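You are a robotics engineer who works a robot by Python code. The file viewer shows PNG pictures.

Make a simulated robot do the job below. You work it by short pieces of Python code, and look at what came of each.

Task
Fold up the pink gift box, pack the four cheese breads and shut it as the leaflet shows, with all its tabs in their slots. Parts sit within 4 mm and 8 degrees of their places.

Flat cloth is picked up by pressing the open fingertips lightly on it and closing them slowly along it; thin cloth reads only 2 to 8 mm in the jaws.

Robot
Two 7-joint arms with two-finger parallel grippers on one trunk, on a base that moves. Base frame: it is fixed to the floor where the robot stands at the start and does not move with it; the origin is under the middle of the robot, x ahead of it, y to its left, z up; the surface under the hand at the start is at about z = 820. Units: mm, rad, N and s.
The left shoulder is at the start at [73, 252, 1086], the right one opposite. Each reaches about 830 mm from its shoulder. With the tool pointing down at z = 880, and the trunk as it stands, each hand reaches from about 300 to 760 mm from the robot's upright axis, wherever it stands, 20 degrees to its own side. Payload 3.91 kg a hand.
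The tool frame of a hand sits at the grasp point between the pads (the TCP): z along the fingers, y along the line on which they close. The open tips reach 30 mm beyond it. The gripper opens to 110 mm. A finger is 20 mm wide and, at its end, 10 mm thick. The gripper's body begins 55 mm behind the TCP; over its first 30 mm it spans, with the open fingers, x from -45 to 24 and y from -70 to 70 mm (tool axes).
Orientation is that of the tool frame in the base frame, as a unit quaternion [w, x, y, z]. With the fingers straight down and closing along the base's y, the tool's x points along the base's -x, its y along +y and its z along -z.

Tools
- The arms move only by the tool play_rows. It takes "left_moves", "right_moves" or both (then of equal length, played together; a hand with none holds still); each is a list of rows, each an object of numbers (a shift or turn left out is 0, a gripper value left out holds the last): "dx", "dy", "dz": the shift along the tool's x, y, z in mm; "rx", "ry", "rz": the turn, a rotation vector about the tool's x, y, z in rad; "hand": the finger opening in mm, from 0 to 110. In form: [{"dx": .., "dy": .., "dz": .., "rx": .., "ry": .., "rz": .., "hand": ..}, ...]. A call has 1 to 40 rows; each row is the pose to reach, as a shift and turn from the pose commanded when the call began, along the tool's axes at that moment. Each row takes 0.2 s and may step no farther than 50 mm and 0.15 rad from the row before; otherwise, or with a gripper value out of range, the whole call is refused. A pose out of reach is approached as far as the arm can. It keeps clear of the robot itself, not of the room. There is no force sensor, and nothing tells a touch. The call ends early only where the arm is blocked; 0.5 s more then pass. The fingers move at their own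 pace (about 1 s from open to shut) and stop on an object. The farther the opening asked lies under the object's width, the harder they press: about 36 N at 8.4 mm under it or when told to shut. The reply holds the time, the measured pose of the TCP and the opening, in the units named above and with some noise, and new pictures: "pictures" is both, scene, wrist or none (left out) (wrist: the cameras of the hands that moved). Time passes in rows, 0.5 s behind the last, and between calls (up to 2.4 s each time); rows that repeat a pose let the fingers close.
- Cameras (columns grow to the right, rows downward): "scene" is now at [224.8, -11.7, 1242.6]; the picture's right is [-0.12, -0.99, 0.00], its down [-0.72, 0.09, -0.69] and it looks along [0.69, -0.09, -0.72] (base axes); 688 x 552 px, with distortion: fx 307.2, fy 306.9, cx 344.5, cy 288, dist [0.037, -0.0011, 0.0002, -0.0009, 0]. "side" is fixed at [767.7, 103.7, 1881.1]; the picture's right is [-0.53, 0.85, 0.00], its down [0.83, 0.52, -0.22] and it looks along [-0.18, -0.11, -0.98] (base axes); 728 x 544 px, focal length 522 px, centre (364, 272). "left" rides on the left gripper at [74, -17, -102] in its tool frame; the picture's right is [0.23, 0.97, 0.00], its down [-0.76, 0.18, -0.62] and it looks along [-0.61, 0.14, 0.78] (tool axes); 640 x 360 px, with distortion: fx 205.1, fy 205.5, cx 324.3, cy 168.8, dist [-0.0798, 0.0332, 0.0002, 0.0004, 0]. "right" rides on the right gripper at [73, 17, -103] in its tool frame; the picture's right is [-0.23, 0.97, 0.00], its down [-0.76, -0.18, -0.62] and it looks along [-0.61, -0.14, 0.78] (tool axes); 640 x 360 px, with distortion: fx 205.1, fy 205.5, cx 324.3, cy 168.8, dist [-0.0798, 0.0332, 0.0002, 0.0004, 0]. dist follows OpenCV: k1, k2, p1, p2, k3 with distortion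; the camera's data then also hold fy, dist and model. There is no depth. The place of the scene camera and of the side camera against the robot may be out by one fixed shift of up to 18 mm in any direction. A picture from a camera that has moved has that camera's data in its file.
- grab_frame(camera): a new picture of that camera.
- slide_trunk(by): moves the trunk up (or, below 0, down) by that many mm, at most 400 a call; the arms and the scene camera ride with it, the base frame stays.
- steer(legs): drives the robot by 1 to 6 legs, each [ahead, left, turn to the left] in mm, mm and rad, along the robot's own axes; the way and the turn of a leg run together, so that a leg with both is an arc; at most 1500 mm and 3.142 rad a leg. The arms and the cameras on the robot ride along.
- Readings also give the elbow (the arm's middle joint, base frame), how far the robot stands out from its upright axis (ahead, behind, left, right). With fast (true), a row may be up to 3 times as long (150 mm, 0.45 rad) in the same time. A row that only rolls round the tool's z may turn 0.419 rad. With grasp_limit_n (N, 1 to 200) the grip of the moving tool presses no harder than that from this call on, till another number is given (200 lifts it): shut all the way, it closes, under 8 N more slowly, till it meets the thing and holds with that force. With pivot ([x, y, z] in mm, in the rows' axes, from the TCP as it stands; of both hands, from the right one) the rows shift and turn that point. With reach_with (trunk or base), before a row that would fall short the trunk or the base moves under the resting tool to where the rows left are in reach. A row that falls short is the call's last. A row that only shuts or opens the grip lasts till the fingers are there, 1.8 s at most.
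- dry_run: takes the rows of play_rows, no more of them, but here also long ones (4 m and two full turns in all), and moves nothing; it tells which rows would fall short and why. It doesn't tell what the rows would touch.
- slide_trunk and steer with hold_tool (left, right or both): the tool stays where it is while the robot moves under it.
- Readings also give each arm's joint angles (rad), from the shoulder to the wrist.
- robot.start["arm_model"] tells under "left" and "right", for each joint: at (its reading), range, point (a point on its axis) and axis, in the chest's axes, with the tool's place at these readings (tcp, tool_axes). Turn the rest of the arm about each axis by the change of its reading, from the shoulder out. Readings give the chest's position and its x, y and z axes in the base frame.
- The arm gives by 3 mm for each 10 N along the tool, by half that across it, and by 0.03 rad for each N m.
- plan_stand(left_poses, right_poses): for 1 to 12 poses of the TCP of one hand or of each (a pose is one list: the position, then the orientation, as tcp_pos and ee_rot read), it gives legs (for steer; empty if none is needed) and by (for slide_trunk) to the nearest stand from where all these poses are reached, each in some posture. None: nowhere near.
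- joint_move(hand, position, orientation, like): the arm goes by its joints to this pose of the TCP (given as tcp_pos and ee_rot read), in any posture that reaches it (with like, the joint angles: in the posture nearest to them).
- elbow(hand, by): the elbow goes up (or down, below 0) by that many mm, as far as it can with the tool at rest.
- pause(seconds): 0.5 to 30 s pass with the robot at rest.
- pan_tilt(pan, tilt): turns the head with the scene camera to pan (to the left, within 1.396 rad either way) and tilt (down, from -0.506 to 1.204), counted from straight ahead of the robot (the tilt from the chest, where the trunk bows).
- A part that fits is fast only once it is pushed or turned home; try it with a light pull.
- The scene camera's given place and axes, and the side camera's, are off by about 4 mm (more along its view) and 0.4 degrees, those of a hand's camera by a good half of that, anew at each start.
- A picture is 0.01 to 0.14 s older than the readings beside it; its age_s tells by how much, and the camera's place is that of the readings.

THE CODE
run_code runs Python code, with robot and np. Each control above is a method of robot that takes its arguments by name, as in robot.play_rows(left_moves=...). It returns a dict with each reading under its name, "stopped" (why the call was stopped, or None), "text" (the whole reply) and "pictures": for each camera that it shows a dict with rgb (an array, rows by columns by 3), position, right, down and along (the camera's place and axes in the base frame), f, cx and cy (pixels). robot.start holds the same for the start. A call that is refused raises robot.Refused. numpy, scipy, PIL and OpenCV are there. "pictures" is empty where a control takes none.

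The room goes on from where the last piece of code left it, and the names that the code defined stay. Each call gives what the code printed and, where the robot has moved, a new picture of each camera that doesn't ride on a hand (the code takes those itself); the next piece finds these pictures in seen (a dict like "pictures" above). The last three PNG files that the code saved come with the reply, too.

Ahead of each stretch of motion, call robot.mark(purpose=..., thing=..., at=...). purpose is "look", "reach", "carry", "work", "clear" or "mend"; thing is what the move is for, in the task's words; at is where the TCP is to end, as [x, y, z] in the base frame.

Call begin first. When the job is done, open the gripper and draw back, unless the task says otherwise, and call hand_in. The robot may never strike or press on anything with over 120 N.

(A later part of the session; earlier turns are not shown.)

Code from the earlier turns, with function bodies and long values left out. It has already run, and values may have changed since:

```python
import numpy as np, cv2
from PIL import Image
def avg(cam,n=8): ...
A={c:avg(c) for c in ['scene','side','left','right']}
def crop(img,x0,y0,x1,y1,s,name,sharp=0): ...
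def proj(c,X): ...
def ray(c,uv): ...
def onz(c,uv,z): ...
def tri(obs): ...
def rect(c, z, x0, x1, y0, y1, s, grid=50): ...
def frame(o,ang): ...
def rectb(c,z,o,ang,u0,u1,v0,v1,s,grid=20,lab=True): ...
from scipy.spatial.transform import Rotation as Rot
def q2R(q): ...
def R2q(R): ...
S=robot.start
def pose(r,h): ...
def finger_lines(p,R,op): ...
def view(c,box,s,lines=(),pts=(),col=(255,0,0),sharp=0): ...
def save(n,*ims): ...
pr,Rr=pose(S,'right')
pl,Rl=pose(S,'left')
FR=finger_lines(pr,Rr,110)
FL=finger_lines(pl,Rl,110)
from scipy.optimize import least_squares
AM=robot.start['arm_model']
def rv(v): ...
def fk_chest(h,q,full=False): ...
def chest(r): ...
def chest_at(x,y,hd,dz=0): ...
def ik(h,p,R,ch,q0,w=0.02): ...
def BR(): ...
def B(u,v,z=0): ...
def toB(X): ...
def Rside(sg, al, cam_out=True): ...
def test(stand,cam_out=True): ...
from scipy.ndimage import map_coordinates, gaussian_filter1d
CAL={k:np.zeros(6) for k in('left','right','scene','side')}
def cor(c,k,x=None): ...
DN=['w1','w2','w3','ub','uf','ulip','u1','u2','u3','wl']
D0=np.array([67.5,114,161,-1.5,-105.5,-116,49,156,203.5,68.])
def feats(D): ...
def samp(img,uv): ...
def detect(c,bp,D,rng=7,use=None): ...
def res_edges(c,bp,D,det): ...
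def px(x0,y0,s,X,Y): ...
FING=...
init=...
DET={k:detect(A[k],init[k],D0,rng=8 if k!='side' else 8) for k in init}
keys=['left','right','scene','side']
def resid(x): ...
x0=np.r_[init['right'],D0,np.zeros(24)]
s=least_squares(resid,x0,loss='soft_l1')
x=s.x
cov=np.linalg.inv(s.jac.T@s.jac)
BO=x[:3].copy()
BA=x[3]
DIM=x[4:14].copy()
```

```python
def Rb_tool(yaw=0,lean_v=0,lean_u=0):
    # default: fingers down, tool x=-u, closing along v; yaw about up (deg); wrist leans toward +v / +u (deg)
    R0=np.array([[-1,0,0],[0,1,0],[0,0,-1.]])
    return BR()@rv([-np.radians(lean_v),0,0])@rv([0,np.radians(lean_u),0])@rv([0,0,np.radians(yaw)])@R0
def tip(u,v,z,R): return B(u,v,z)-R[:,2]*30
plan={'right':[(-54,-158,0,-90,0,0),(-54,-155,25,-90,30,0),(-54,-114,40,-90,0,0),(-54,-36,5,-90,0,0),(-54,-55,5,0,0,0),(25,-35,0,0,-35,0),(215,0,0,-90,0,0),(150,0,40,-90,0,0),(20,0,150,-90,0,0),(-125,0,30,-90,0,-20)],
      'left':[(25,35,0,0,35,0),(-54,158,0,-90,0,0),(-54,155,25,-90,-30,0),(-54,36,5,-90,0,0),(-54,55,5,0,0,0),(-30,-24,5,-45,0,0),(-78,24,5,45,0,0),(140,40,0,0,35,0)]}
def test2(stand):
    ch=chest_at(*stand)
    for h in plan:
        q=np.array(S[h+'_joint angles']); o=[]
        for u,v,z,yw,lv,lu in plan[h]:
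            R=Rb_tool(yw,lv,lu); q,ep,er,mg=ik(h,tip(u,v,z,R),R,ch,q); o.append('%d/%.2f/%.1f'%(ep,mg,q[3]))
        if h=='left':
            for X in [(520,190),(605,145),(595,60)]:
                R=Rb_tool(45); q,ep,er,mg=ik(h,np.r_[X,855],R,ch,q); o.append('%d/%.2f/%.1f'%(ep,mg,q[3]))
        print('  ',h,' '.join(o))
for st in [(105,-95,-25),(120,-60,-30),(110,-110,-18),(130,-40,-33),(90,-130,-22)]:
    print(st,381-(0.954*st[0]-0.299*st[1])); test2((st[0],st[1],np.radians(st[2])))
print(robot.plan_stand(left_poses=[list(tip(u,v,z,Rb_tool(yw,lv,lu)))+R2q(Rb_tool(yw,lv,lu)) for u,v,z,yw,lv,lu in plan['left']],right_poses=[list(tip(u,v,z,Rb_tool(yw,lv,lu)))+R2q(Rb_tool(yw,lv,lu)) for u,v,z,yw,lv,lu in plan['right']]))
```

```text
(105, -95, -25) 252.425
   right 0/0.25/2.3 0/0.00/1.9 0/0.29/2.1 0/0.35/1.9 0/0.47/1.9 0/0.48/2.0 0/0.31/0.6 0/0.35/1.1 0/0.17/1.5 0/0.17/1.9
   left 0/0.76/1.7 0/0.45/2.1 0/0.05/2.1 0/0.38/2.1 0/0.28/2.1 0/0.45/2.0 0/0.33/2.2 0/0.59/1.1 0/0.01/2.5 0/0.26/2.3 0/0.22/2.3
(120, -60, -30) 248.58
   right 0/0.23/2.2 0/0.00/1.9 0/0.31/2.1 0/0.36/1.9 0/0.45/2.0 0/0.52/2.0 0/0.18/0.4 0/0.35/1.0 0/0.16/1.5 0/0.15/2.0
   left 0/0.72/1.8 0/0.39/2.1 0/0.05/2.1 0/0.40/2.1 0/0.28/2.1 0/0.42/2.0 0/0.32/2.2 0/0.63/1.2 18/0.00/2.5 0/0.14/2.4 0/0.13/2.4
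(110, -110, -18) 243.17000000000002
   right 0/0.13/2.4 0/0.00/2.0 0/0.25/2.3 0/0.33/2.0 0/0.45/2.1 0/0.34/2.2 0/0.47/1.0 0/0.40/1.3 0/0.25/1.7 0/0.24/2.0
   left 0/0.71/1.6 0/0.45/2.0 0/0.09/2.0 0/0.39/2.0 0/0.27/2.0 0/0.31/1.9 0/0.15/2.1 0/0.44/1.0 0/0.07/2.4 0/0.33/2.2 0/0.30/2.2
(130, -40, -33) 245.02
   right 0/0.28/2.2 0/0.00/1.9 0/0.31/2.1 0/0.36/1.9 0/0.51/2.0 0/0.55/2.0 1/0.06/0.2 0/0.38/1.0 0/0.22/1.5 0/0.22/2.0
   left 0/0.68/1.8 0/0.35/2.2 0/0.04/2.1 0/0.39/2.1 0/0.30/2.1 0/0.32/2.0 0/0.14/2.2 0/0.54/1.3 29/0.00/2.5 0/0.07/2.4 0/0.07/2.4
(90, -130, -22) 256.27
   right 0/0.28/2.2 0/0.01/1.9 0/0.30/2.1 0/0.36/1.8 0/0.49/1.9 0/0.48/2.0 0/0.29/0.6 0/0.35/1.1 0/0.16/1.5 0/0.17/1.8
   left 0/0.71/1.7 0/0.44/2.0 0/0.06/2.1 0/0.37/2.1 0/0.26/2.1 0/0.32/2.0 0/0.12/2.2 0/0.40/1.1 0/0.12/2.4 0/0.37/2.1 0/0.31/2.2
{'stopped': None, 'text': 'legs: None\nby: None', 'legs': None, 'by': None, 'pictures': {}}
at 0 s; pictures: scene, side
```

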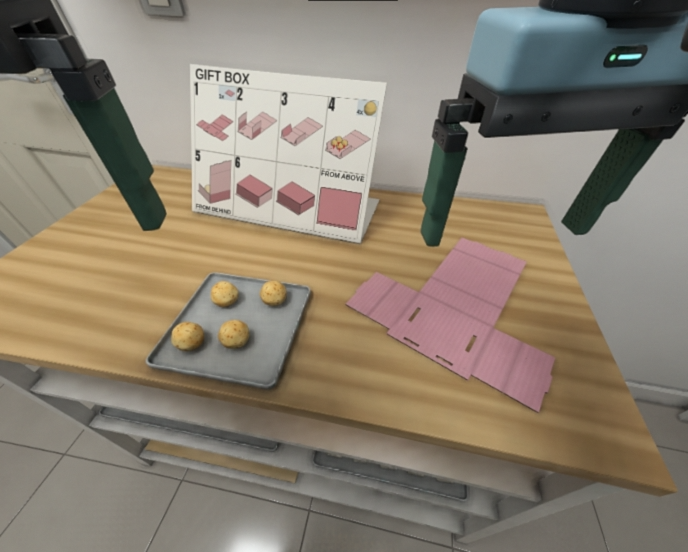

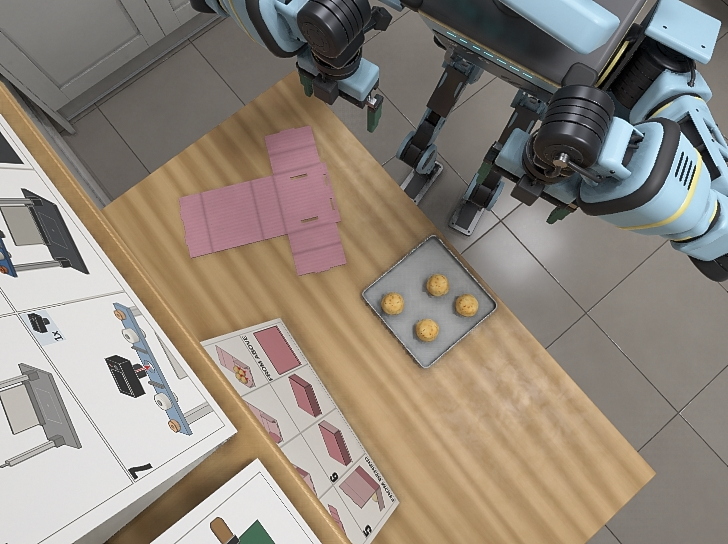

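```python
def PL(t): 
    u,v,z,yw,lv,lu=t; R=Rb_tool(yw,lv,lu); return [float(a) for a in tip(u,v,z,R)]+[float(a) for a in R2q(R)]
for h in plan:
    for t in plan[h]:
        r=robot.plan_stand(**{h+'_poses':[PL(t)]}); print(h,t,r['legs'],r['by'])
print(robot.plan_stand(left_poses=[PL(t) for t in plan['left'][:7]],right_poses=[PL(t) for t in plan['right'][:6]])['text'])
```

```text
right (-54, -158, 0, -90, 0, 0) [] 0.0
right (-54, -155, 25, -90, 30, 0) [] 0.0
right (-54, -114, 40, -90, 0, 0) [] 0.0
right (-54, -36, 5, -90, 0, 0) [] 0.0
right (-54, -55, 5, 0, 0, 0) [] 0.0
right (25, -35, 0, 0, -35, 0) [] 0.0
right (215, 0, 0, -90, 0, 0) [[75.0, 0.0, 0.0], [0.0, 0.0, 0.262]] 0.0
right (150, 0, 40, -90, 0, 0) [[75.0, 0.0, 0.0]] 0.0
right (20, 0, 150, -90, 0, 0) [] 0.0
right (-125, 0, 30, -90, 0, -20) [] 0.0
left (25, 35, 0, 0, 35, 0) [[75.0, 0.0, 0.0], [0.0, 0.0, -0.524]] -100.0
left (-54, 158, 0, -90, 0, 0) [[75.0, 0.0, 0.0], [0.0, 0.0, -0.262]] 0.0
left (-54, 155, 25, -90, -30, 0) [[0.0, -75.0, 0.0], [0.0, 0.0, -0.262]] 0.0
left (-54, 36, 5, -90, 0, 0) [[0.0, -75.0, 0.0], [0.0, 0.0, -0.262]] 0.0
left (-54, 55, 5, 0, 0, 0) [[75.0, 0.0, 0.0], [0.0, 0.0, -0.262]] 0.0
left (-30, -24, 5, -45, 0, 0) [[0.0, -225.0, 0.0]] 0.0
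left (-78, 24, 5, 45, 0, 0) [[0.0, -150.0, 0.0]] 0.0
left (140, 40, 0, 0, 35, 0) [[75.0, 0.0, 0.0], [0.0, 0.0, -1.047]] 0.0
legs: [[75.0, 0.0, 0.0], [0.0, 0.0, -0.524]]
by: 0.0
at 0 s; pictures: scene, side
```

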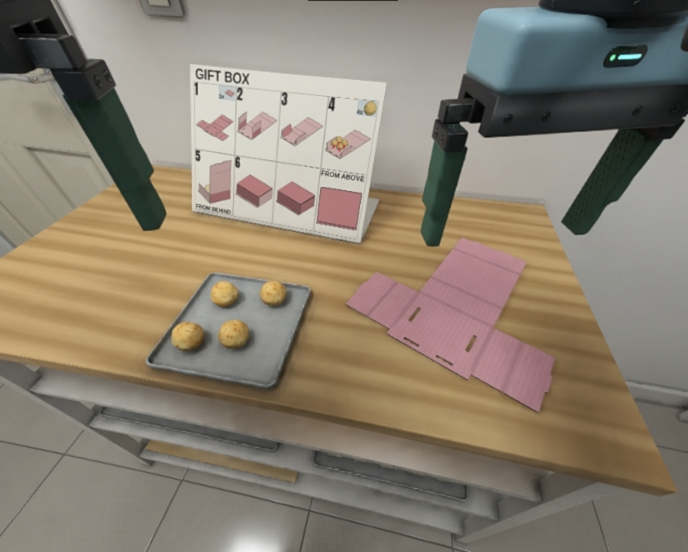

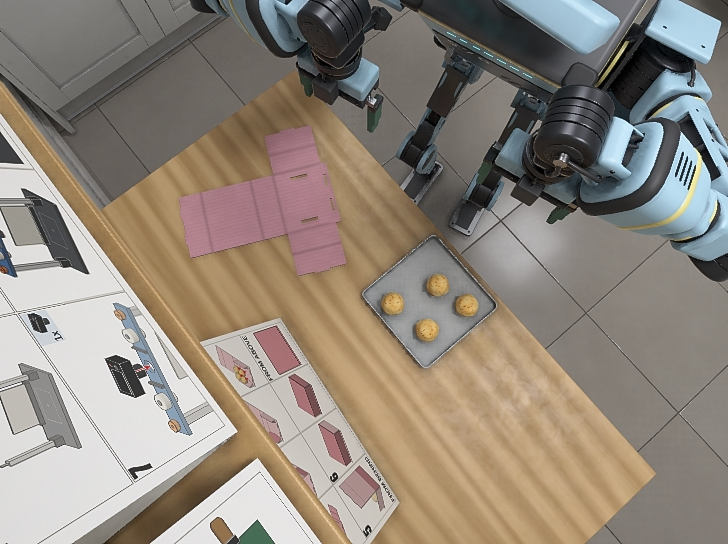

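```python
th=np.radians(-25)-0.003; d=np.array([105+2.8,-95+1.7])
M=np.array([[np.sin(th)/th,-(1-np.cos(th))/th],[(1-np.cos(th))/th,np.sin(th)/th]]); al=np.linalg.solve(M,d); print(al)
robot.mark(purpose='reach',thing='pink gift box',at=[float(a) for a in B(-54,-158,30)])
r=robot.steer(legs=[[float(al[0]),float(al[1]),float(th)]]); print(r['text']); LAST=r
```

```text
[126.55534985 -68.11446339]
t: 5.7
left_tcp_pos: [512.5, -35.7, 1150.0]
left_ee_rot: [0.0, 0.157, 0.988, -0.001]
left_opening: 109.8
left_joint angles: [2.478, 0.632, -1.206, 1.881, 2.079, -2.0, 1.422]
left_elbow: [530.5, 236.5, 1199.1]
right_tcp_pos: [416.2, -337.5, 1119.2]
right_ee_rot: [0.0, 0.158, 0.987, 0.0]
right_opening: 110.0
right_joint angles: [2.347, 0.625, -1.136, 1.95, -1.14, 2.011, -1.672]
right_elbow: [277.4, -575.4, 1166.3]
trunk travel left (down, up): [-350.0, 164.0]
robot x, y, heading: [78.3, -62.0, -0.316]
stands out: [453.0, 306.0, 498.0, 498.0]
chest position: [133.7, -80.9, 1097.1]
chest axes: [[0.8171, -0.2667, -0.5112], [0.3103, 0.9506, 0.0], [0.4859, -0.1586, 0.8595]]
head pan, tilt: [-0.126, 0.806]
stopped in leg 1: the robot was blocked (the scanner: something stands in the base's way); the commanded pose is now the measured one
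at 6 s; pictures: scene, side
```

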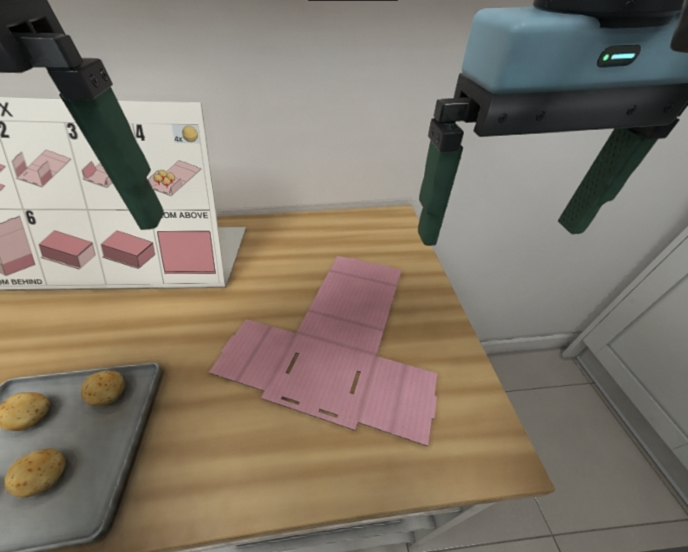

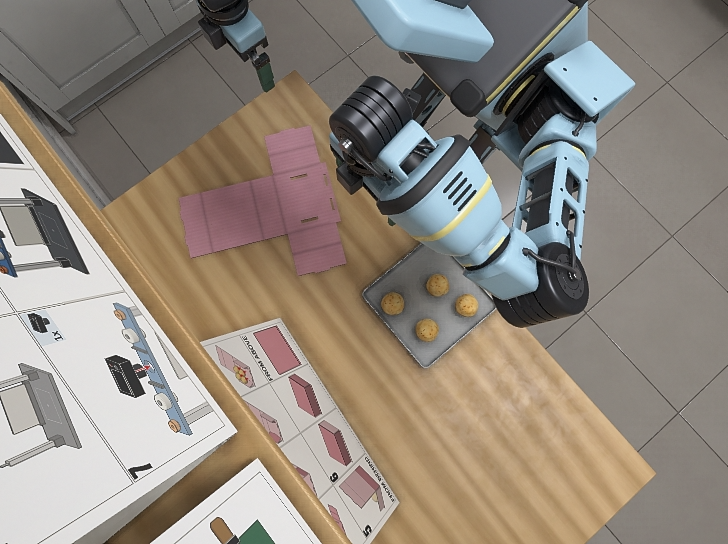

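```python
for st in [(78.3,-62,-18.1),(60,-120,-22),(55,-135,-25)]:
    print(st); test2((st[0],st[1],np.radians(st[2])))
for h in plan:
    for t in plan[h]:
        r=robot.plan_stand(**{h+'_poses':[PL(t)]}); print(h,t,r['legs'],r['by'])
A2={c:avg(c,4) for c in ['scene','side','left','right']}
save('a.png',view(A2['scene'],(0,90,230,300),5,sharp=1))
```

```text
(78.3, -62, -18.1)
   right 0/0.23/2.3 0/0.00/2.0 0/0.32/2.2 0/0.37/1.9 0/0.52/2.0 0/0.47/2.0 0/0.48/0.6 0/0.40/1.1 0/0.24/1.6 0/0.23/2.0
   left 0/0.67/1.4 0/0.47/1.8 0/0.16/1.8 0/0.42/1.8 0/0.32/1.8 0/0.35/1.7 0/0.16/1.9 2/0.15/0.2 0/0.14/2.4 0/0.44/2.1 0/0.45/2.1
(60, -120, -22)
   right 0/0.23/2.1 0/0.00/1.7 0/0.31/2.0 0/0.37/1.7 0/0.44/1.8 0/0.60/1.9 8/0.12/0.2 0/0.34/0.8 0/0.25/1.3 0/0.19/1.8
   left 0/0.67/1.5 0/0.44/1.9 0/0.10/2.0 0/0.38/2.0 0/0.28/2.0 0/0.31/1.9 0/0.12/2.1 0/0.39/0.8 0/0.21/2.3 0/0.47/2.0 0/0.42/2.1
(55, -135, -25)
   right 0/0.23/2.1 0/0.00/1.6 0/0.31/1.9 0/0.37/1.6 0/0.42/1.7 0/0.67/1.8 18/0.05/0.2 0/0.15/0.6 0/0.27/1.2 0/0.09/1.7
   left 0/0.68/1.6 0/0.44/2.0 0/0.07/2.1 0/0.37/2.1 0/0.28/2.1 0/0.30/2.0 0/0.12/2.2 0/0.37/0.9 0/0.00/2.3 0/0.10/2.0 0/0.00/2.1
right (-54, -158, 0, -90, 0, 0) [] 0.0
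right (-54, -155, 25, -90, 30, 0) [] 0.0
right (-54, -114, 40, -90, 0, 0) [] 0.0
right (-54, -36, 5, -90, 0, 0) [] 0.0
right (-54, -55, 5, 0, 0, 0) [] 0.0
right (25, -35, 0, 0, -35, 0) [] 0.0
right (215, 0, 0, -90, 0, 0) [[-75.0, 0.0, 0.0], [0.0, 0.0, 1.047]] 0.0
right (150, 0, 40, -90, 0, 0) [[-75.0, 75.0, 0.0], [0.0, 0.0, 0.524]] 0.0
right (20, 0, 150, -90, 0, 0) [] 0.0
right (-125, 0, 30, -90, 0, -20) [] 0.0
left (25, 35, 0, 0, 35, 0) [] -100.0
left (-54, 158, 0, -90, 0, 0) [] 0.0
left (-54, 155, 25, -90, -30, 0) [] 0.0
left (-54, 36, 5, -90, 0, 0) [] 0.0
left (-54, 55, 5, 0, 0, 0) [] 0.0
left (-30, -24, 5, -45, 0, 0) [] 0.0
left (-78, 24, 5, 45, 0, 0) [] 0.0
left (140, 40, 0, 0, 35, 0) [[-75.0, 0.0, 0.0], [0.0, 0.0, -1.047]] 0.0
at 6 s; pictures: scene, side, a.png
```

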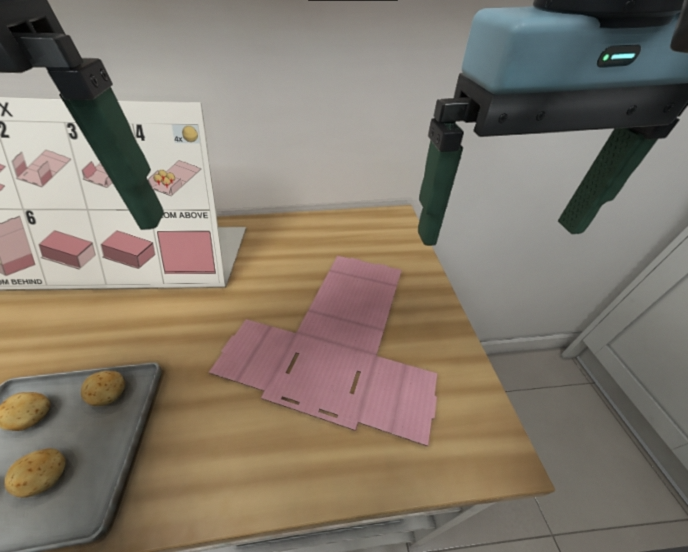

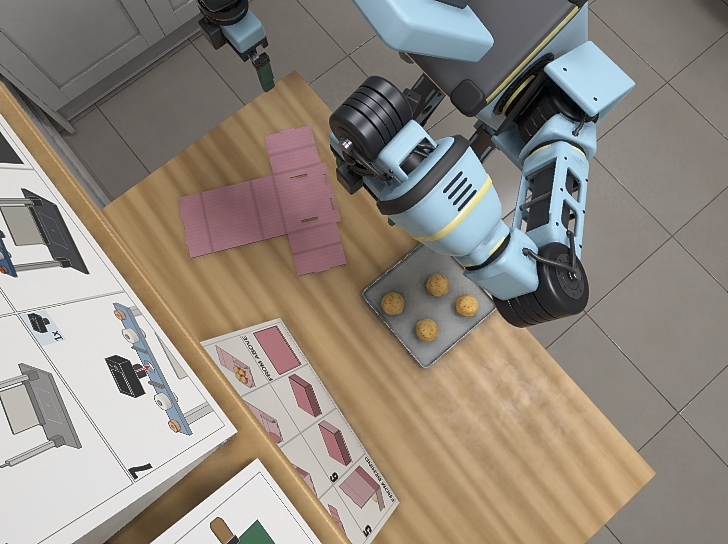

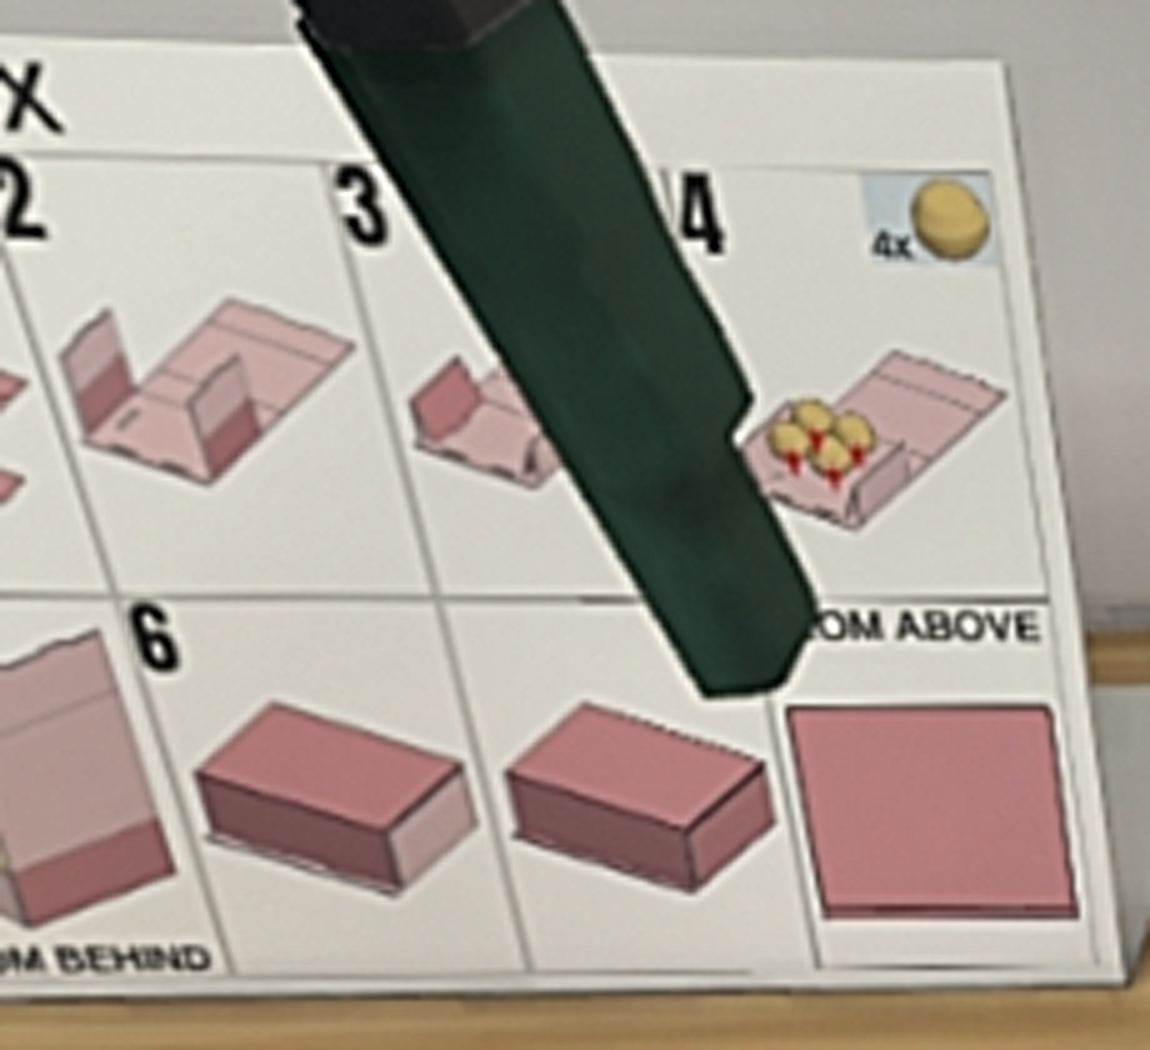

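```python
from scipy.interpolate import PchipInterpolator
CMD={h:pose(LAST,h) for h in('left','right')}; OP={'left':110.,'right':110.}
def to_rows(h,path):
    p0,R0=CMD[h]; rows=[]
    for p,R,g in path:
        d=R0.T@(p-p0); w=Rot.from_matrix(R0.T@R).as_rotvec()
        row=dict(dx=d[0],dy=d[1],dz=d[2],rx=w[0],ry=w[1],rz=w[2]); row={k:float(v) for k,v in row.items()}
        if g is not None: row['hand']=float(np.clip(g,0,110))
        rows.append(row)
    return rows
def curve(h,wps,start=None):
    # wps: list of (p,R,g); smooth curve from the commanded pose, returns function of s in [0,1] and its length in limits
    p0,R0=CMD[h] if start is None else start[:2]; g0=OP[h] if start is None else start[2]
    P=[p0];W=[np.zeros(3)];G=[g0];T=[0];Rp=R0
    for p,R,g in wps:
        dt=max(np.linalg.norm(p-P[-1])/45,Rot.from_matrix(Rp.T@R).magnitude()/0.14,0.05)
        P.append(p);W.append(Rot.from_matrix(R0.T@R).as_rotvec());G.append(G[-1] if g is None else g);T.append(T[-1]+dt);Rp=R
    f=PchipInterpolator(np.array(T)/T[-1],np.c_[P,W,G])
    def at(s):
        x=f(s); return x[:3],R0@rv(x[3:6]),float(x[6])
    return at
def sample(at,n,ease=0.5):
    t=np.arange(1,n+1)/n; s=(1-ease)*t+ease*(t*t*(3-2*t)); return [at(a) for a in s]
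def okstep(p0R0,path,mm=48,ra=0.145):
    p0,R0=p0R0
    for p,R,g in path:
        if np.linalg.norm(p-p0)>mm or Rot.from_matrix(R0.T@R).magnitude()>ra: return False
        p0,R0=p,R
    return True
def mk(left=None,right=None,mm=45,ra=0.145,n0=2,ease=0.4):
    ats={h:curve(h,w) for h,w in(('left',left),('right',right)) if w}
    for n in range(n0,80):
        Ps={h:sample(a,n,ease) for h,a in ats.items()}
        if all(okstep(CMD[h],Ps[h],mm,ra) for h in Ps): return Ps
def dry(Ps):
    r=robot.dry_run(**{h+'_moves':to_rows(h,p) for h,p in Ps.items()}); print(r['text']); return r
LOG=[]
def status(r):
    for h in('left','right'):
        p,R=pose(r,h); e=BR().T@(p-CMD[h][0]); w=BR().T@Rot.from_matrix(R@CMD[h][1].T).as_rotvec()
        print(h,'tip',np.round(toB(p+R[:,2]*30),1),'err',np.round(e,1),'rot',np.round(w,3),'open',r[h+'_opening'],'q',np.round(r[h+'_joint angles'],2))
    print('t',r['t'],'chest',r['chest position'],'stopped',r['stopped'])
def play(Ps,**kw):
    global LAST
    r=robot.play_rows(**{h+'_moves':to_rows(h,p) for h,p in Ps.items()},**kw); LAST=r; LOG.append(r['text'])
    for h,p in Ps.items():
        CMD[h]=(p[-1][0].copy(),p[-1][1].copy())
        if p[-1][2] is not None: OP[h]=p[-1][2]
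    status(r)
    if r['stopped'] or 'short' in r['text']: print(r['text'])
    return r
def mark(purpose,thing,p): robot.mark(purpose=purpose,thing=thing,at=[float(a) for a in p])
def W(u,v,z,yaw=0,lv=0,lu=0,g=None):
    R=Rb_tool(yaw,lv,lu); return (tip(u,v,z,R),R,g)
Ps=mk(left=[W(25,50,70,0,32,0,0),W(25,35,20,0,35,0,0)],right=[W(-54,-158,75,-88,0,0,110),W(-54,-158,22,-90,0,0,110)])
print(len(Ps['left'])); dry(Ps)
```

```text
22
every row is in reach
at 6 s; pictures: scene, side
```

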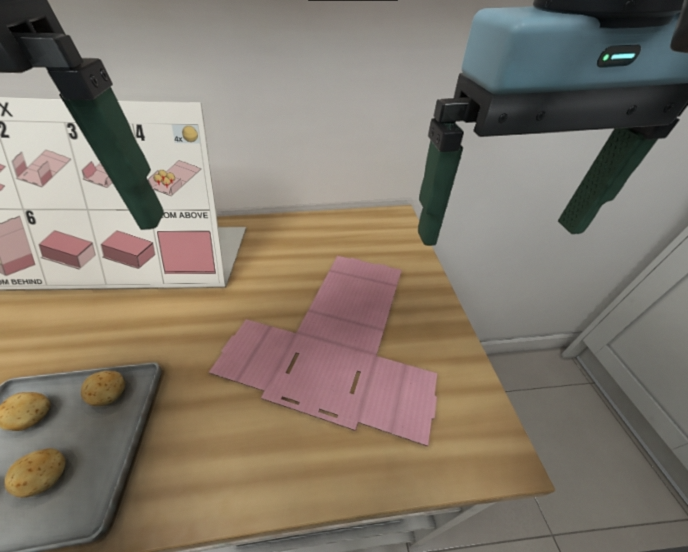

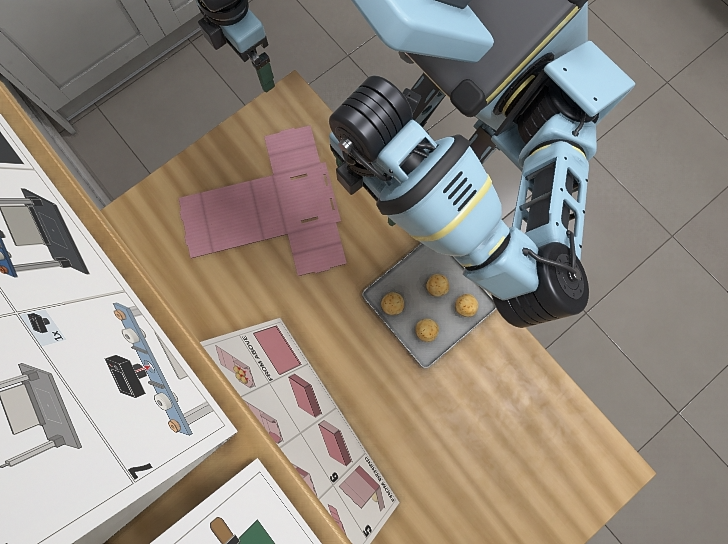

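```python
A1,A2L,ZH=45.9,47.3,-1.5
def P1(t1,t2):
    a,b=np.radians(t1),np.radians(t1+t2); return np.array([67.9+A1*np.cos(a)+A2L*np.cos(b),ZH+A1*np.sin(a)+A2L*np.sin(b)])
def foldpose(sg,t1,t2,lean,depth,xo=3,g=0,uc=-54):
    # lean: wrist inward (deg); the flap's end sits 'depth' above the tips, xo outward of the pad's middle
    w,z=P1(t1,t2); l=np.radians(lean); up=np.array([-np.sin(l),np.cos(l)]); out=np.array([np.cos(l),np.sin(l)])
    t=np.array([w,z])-depth*up-xo*out
    return W(uc,sg*t[0],t[1],-90,-sg*lean,0,g)
tp=[foldpose(-1,*a) for a in[(0,0,0,1.3),(0,28,28,1.3),(0,90,10,9),(45,120,0,9),(92,138,0,9)]]
L=Ps['left'][-1]
dry({'right':[Ps['right'][-1]]+tp,'left':[L]+[W(25,35,3,0,35,0,0)]*5})
mark('reach','right side flap of the gift box',Ps['right'][-1][0])
r=play(Ps)
A3={c:avg(c,4) for c in ['scene','left','right']}
save('a.png',view(A3['right'],(0,0,640,360),2)); save('b.png',view(A3['left'],(0,0,640,360),2))
```

```text
every row is in reach
left tip [25.6 34.3 19.9] err [ 0.5 -0.8 -0. ] rot [ 0.003 -0.003  0.001] open 0.1 q [ 1.9   0.39 -1.44  1.39  1.9  -1.28  0.47]
right tip [ -55.6 -157.8   21.7] err [-1.5  0.3 -0.3] rot [-0.003  0.003  0.002] open 110.0 q [ 2.35  0.68 -1.91  2.29 -1.55  1.31  0.44]
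t 10.4 chest [133.1, -80.9, 1097.2] stopped None
at 10 s; pictures: scene, side, a.png, b.png
```

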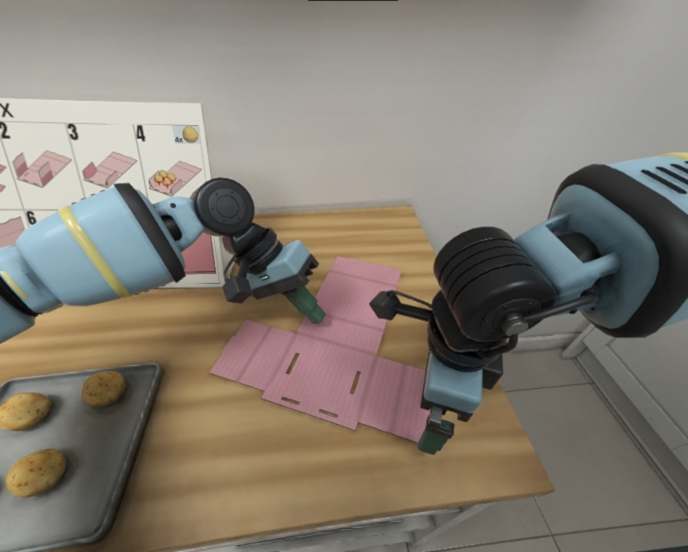

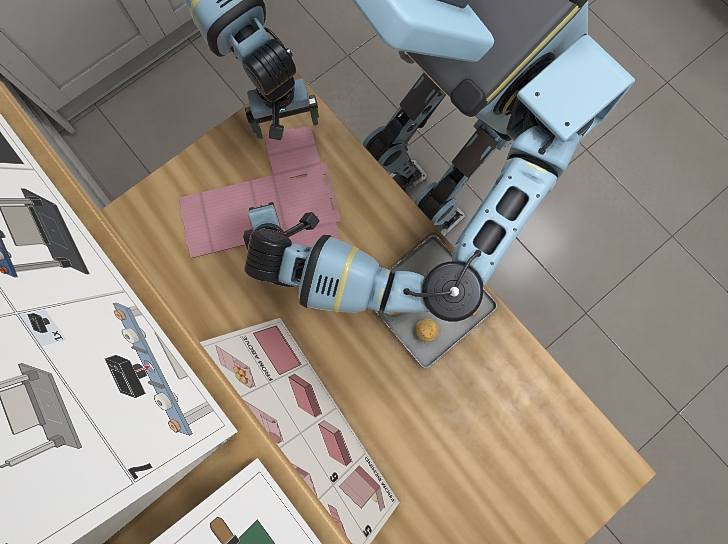

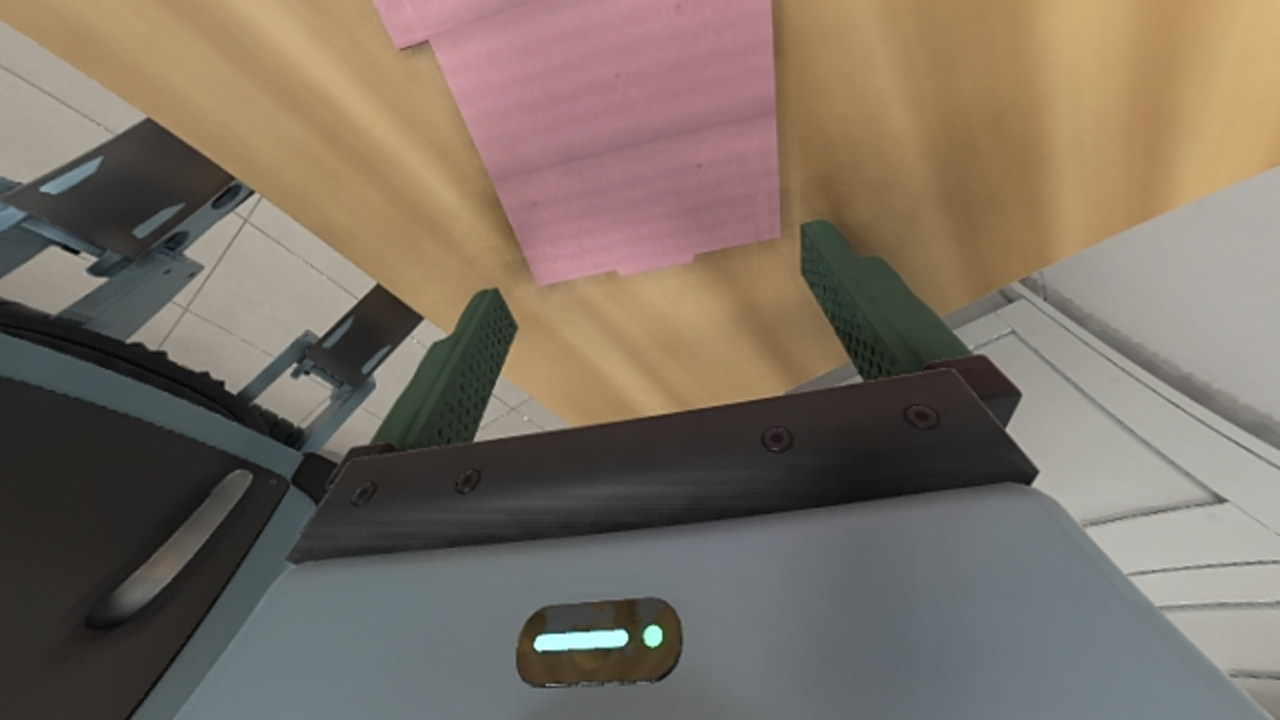

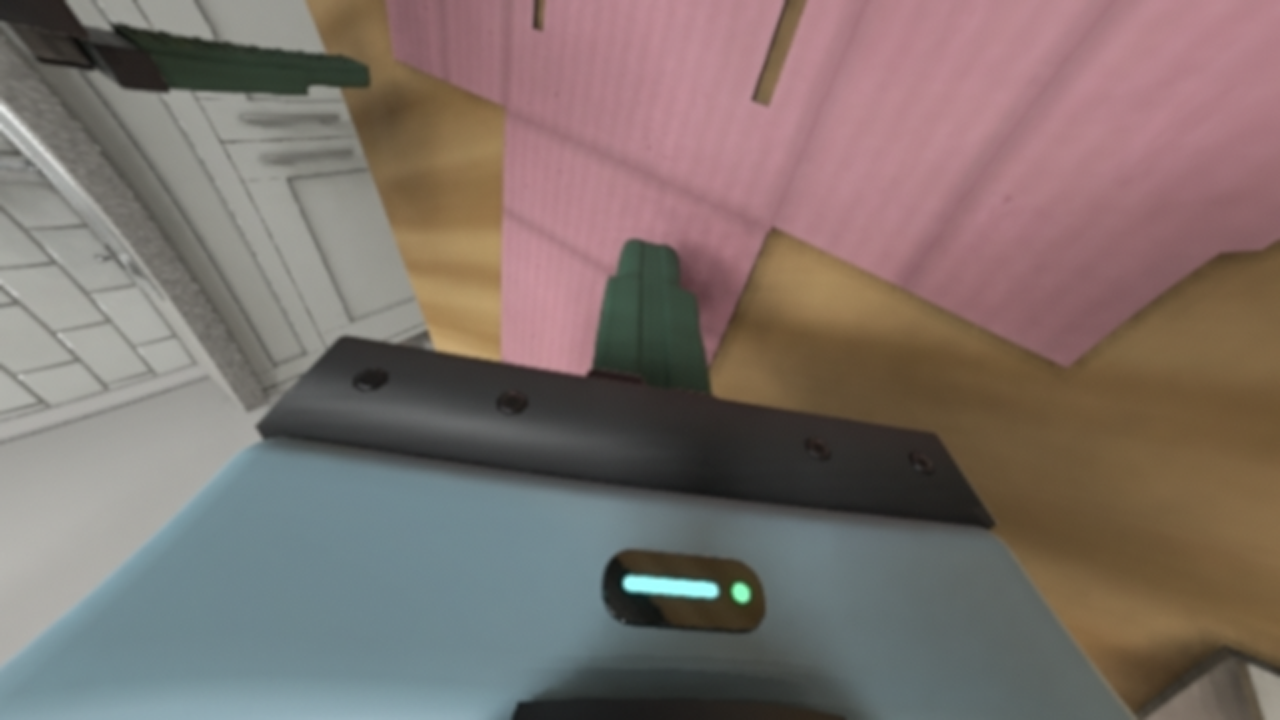

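```python
bp0=np.r_[BO,BA]
IM=[(k,A[k],0,DET[k]) for k in keys]
for AA in(A2,A3):
    for k in('left','right','scene'):
        d=detect(cor(AA[k],k),bp0,DIM,rng=6); IM.append((k,AA[k],1,d)); print(k,len(d),np.round(np.std(res_edges(cor(AA[k],k),bp0,DIM,d)),2) if d else None)
def resid2(x):
    bp=x[:4];D=x[4:14]; r=[]; cx={k:x[14+6*i:20+6*i] for i,k in enumerate(keys)}; od=x[38:41]
    for j,(k,c,st,d) in enumerate(IM):
        b=bp.copy(); e=x[41+6*j:47+6*j]
        if st==0: b=b+[od[0],od[1],0,od[2]]
        r.append(res_edges(cor(c,k,cx[k]+e),b,D,d)/0.5); r.append(e[:3]/0.3); r.append(e[3:]/0.001)
    for k,p,R,c,L in FING:
        for X,uv in L: r.append((proj(cor(c,k,cx[k]),p+R@np.array(X))-uv)/0.5)
    for k in keys:
        r.append(cx[k][:3]/(2.5 if k in('left','right') else 12)); r.append(cx[k][3:]/(0.005 if k in('left','right') else 0.007))
    r.append(od/[3,3,0.005]); return np.concatenate(r)
x0=np.r_[bp0,DIM,np.concatenate([CAL[k] for k in keys]),np.zeros(3+6*len(IM))]
s=least_squares(resid2,x0,loss='soft_l1',x_scale='jac',max_nfev=25); x=s.x
print(np.round(x[:3],1),np.degrees(x[3]),dict(zip(DN,np.round(x[4:14],1).tolist())),x[38:41])
cov=np.linalg.inv(s.jac.T@s.jac); print('sd',np.round(np.sqrt(np.diag(cov))[:14],2))
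for i,k in enumerate(keys): CAL[k]=x[14+6*i:20+6*i].copy(); print(k,np.round(CAL[k][:3],1),np.round(np.degrees(CAL[k][3:]),2))
BO=x[:3].copy(); BA=x[3]; DIM=x[4:14].copy()
for j,(k,c,st,d) in enumerate(IM):
    if st: print(k,np.round(np.std(res_edges(cor(c,k),x[:4],DIM,d)),2),np.round(x[41+6*j:44+6*j],1))
status(LAST)
save('a.png',rectb(cor(A3['right'],'right'),BO[2],BO,BA,-125,15,-180,-50,8,10))
save('b.png',rectb(cor(A3['left'],'left'),BO[2],BO,BA,-80,60,20,175,7,10))
crop(A3['left']['rgb'],60,5,210,65,9,'c.png',1)
```

```text
left 79 0.75
right 107 0.18
scene 118 1.08
left 54 1.7
right 23 0.27
scene 101 0.98
[ 538.  -238.2  822.4] -43.476288102953745 {'w1': 67.8, 'w2': 113.7, 'w3': 160.8, 'ub': -1.5, 'uf': -106.1, 'ulip': -117.0, 'u1': 48.9, 'u2': 156.7, 'u3': 204.1, 'wl': 68.1} [-9.30218016e-01  2.38334443e-01  8.12385235e-04]
sd [0.4  0.4  0.7  0.   0.14 0.2  0.29 0.13 0.23 0.25 0.2  0.36 0.49 0.13]
left [ 0.2  4.8 -0.7] [-0.01 -0.13  0.08]
right [ 1.3 -3.1 -1.1] [-0.16  0.15 -0.03]
scene [-8.1  9.  -5.7] [-0.34  0.14 -0.13]
side [ 7.3  0.3 10.3] [-0.27  0.21 -0.03]
left 0.43 [0.2 0.1 0.1]
right 0.28 [0.1 0.1 0.1]
scene 0.63 [ 0.3  0.1 -0. ]
left 0.81 [ 0.7 -0.1  0. ]
right 0.27 [ 0.1  0.7 -0.3]
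scene 0.54 [0.2 0.2 0. ]
left tip [25.  34.6 19.3] err [ 0.5 -0.8 -0. ] rot [ 0.003 -0.003  0.001] open 0.1 q [ 1.9   0.39 -1.44  1.39  1.9  -1.28  0.47]
right tip [ -55.7 -157.7   21.1] err [-1.5  0.3 -0.3] rot [-0.003  0.003  0.002] open 110.0 q [ 2.35  0.68 -1.91  2.29 -1.55  1.31  0.44]
t 10.4 chest [133.1, -80.9, 1097.2] stopped None
at 10 s; pictures: a.png, b.png, c.png
```

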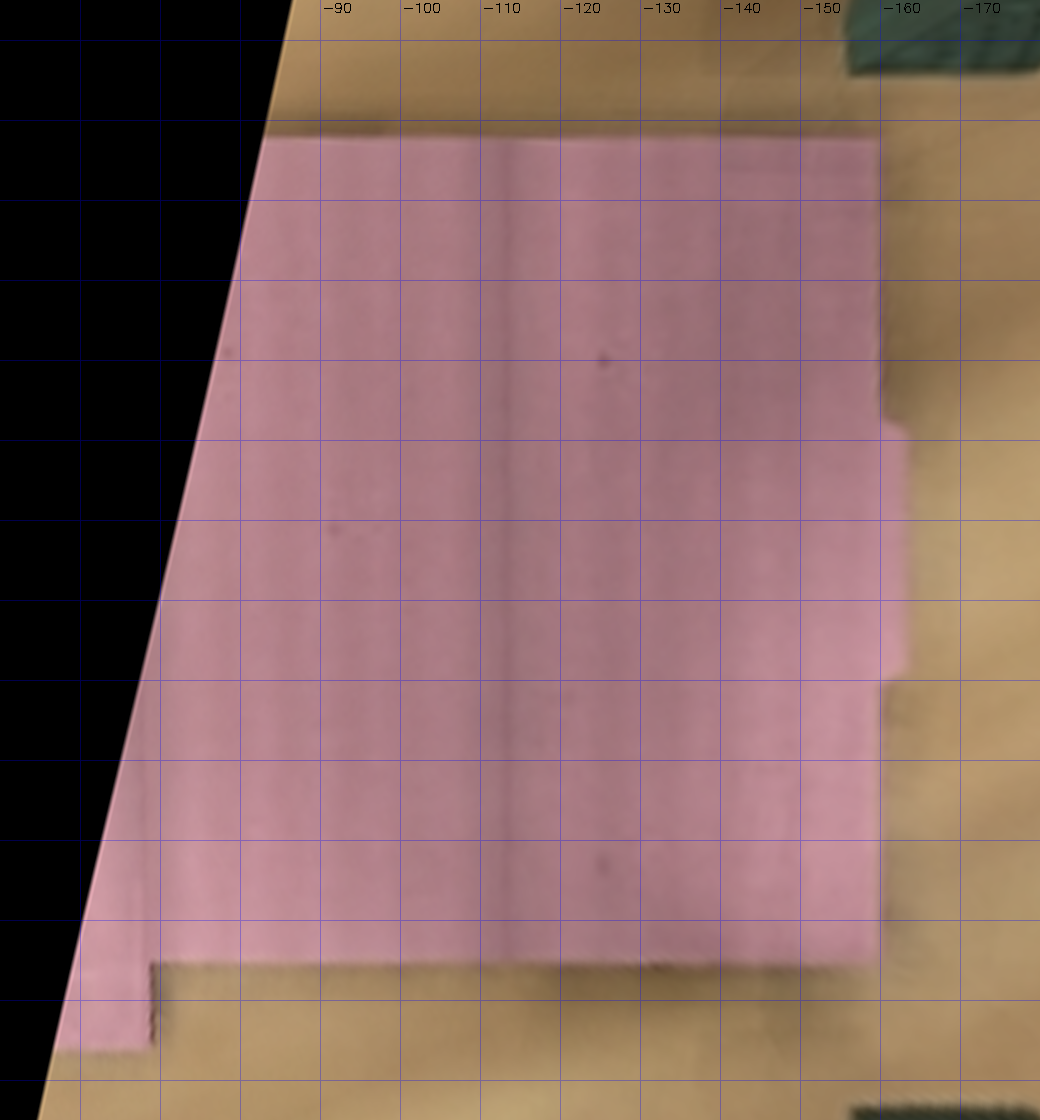

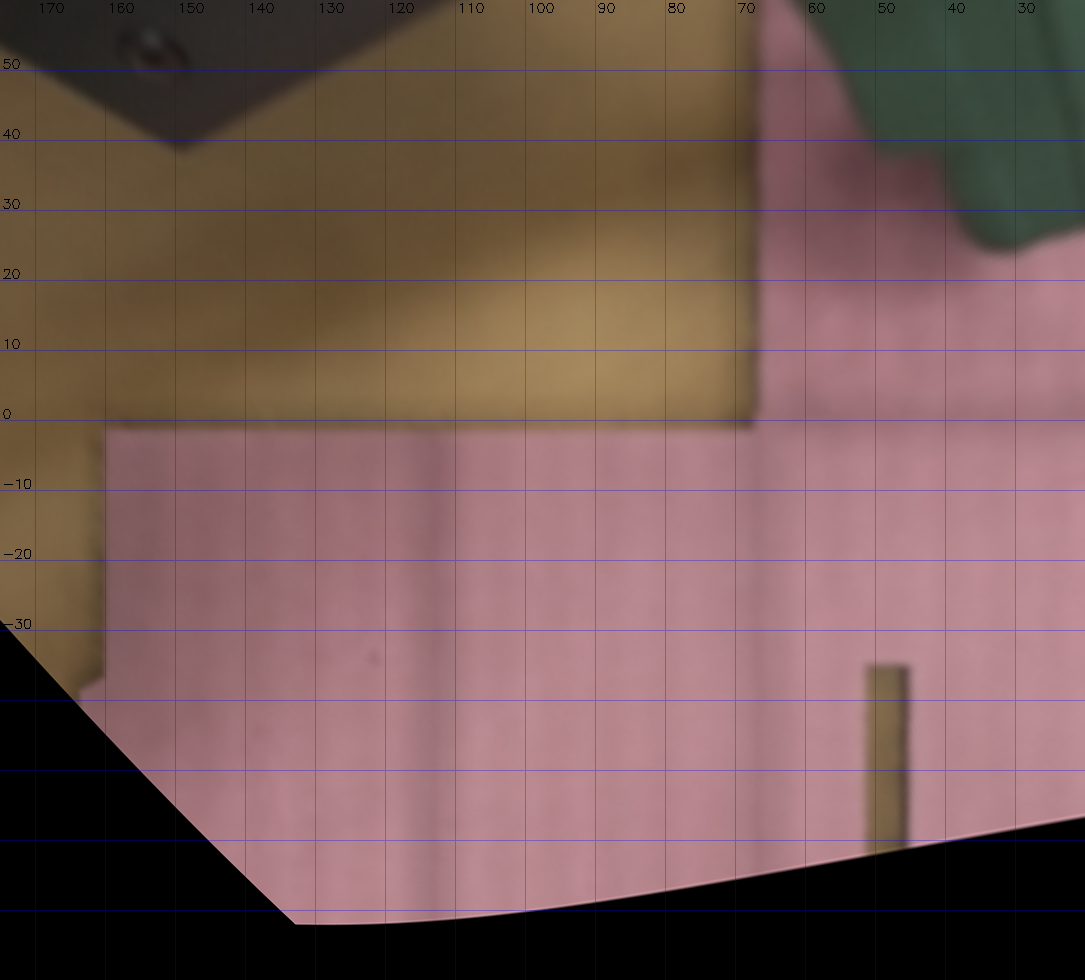

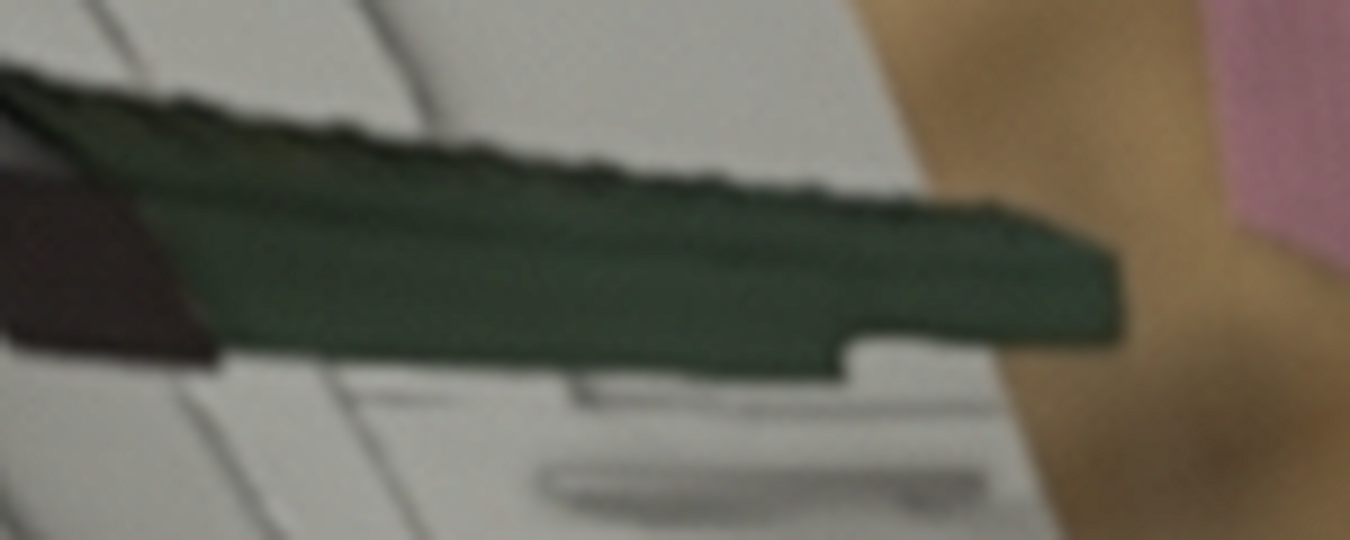

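```python
mark('reach','right side flap of the gift box',W(-52.3,-157.5,-4.5,-90)[0])
Ps=mk(left=[W(24.5,35.5,4.0,0,35,0,0)],right=[W(-52.3,-157.5,12,-90,0,0,110),W(-52.3,-157.5,-4.5,-90,0,0,110)],n0=5,ease=0.9)
r=play(Ps)
A4={c:avg(c,3) for c in ['left','right']}
save('a.png',view(A4['right'],(180,30,480,200),4)); save('b.png',view(A4['left'],(100,0,440,200),4))
```

```text
left tip [23.9 35.6  5.9] err [-0.7  0.   2. ] rot [ 0.003 -0.003  0.004] open 0.1 q [ 1.89  0.39 -1.46  1.38  1.9  -1.26  0.45]
right tip [ -53.9 -157.1   -1.8] err [-1.7  0.2  2.7] rot [ 0.006 -0.001 -0.002] open 110.0 q [ 2.33  0.67 -1.97  2.28 -1.61  1.25  0.46]
t 11.6 chest [134.0, -80.5, 1096.3] stopped None
at 12 s; pictures: scene, side, a.png, b.png
```

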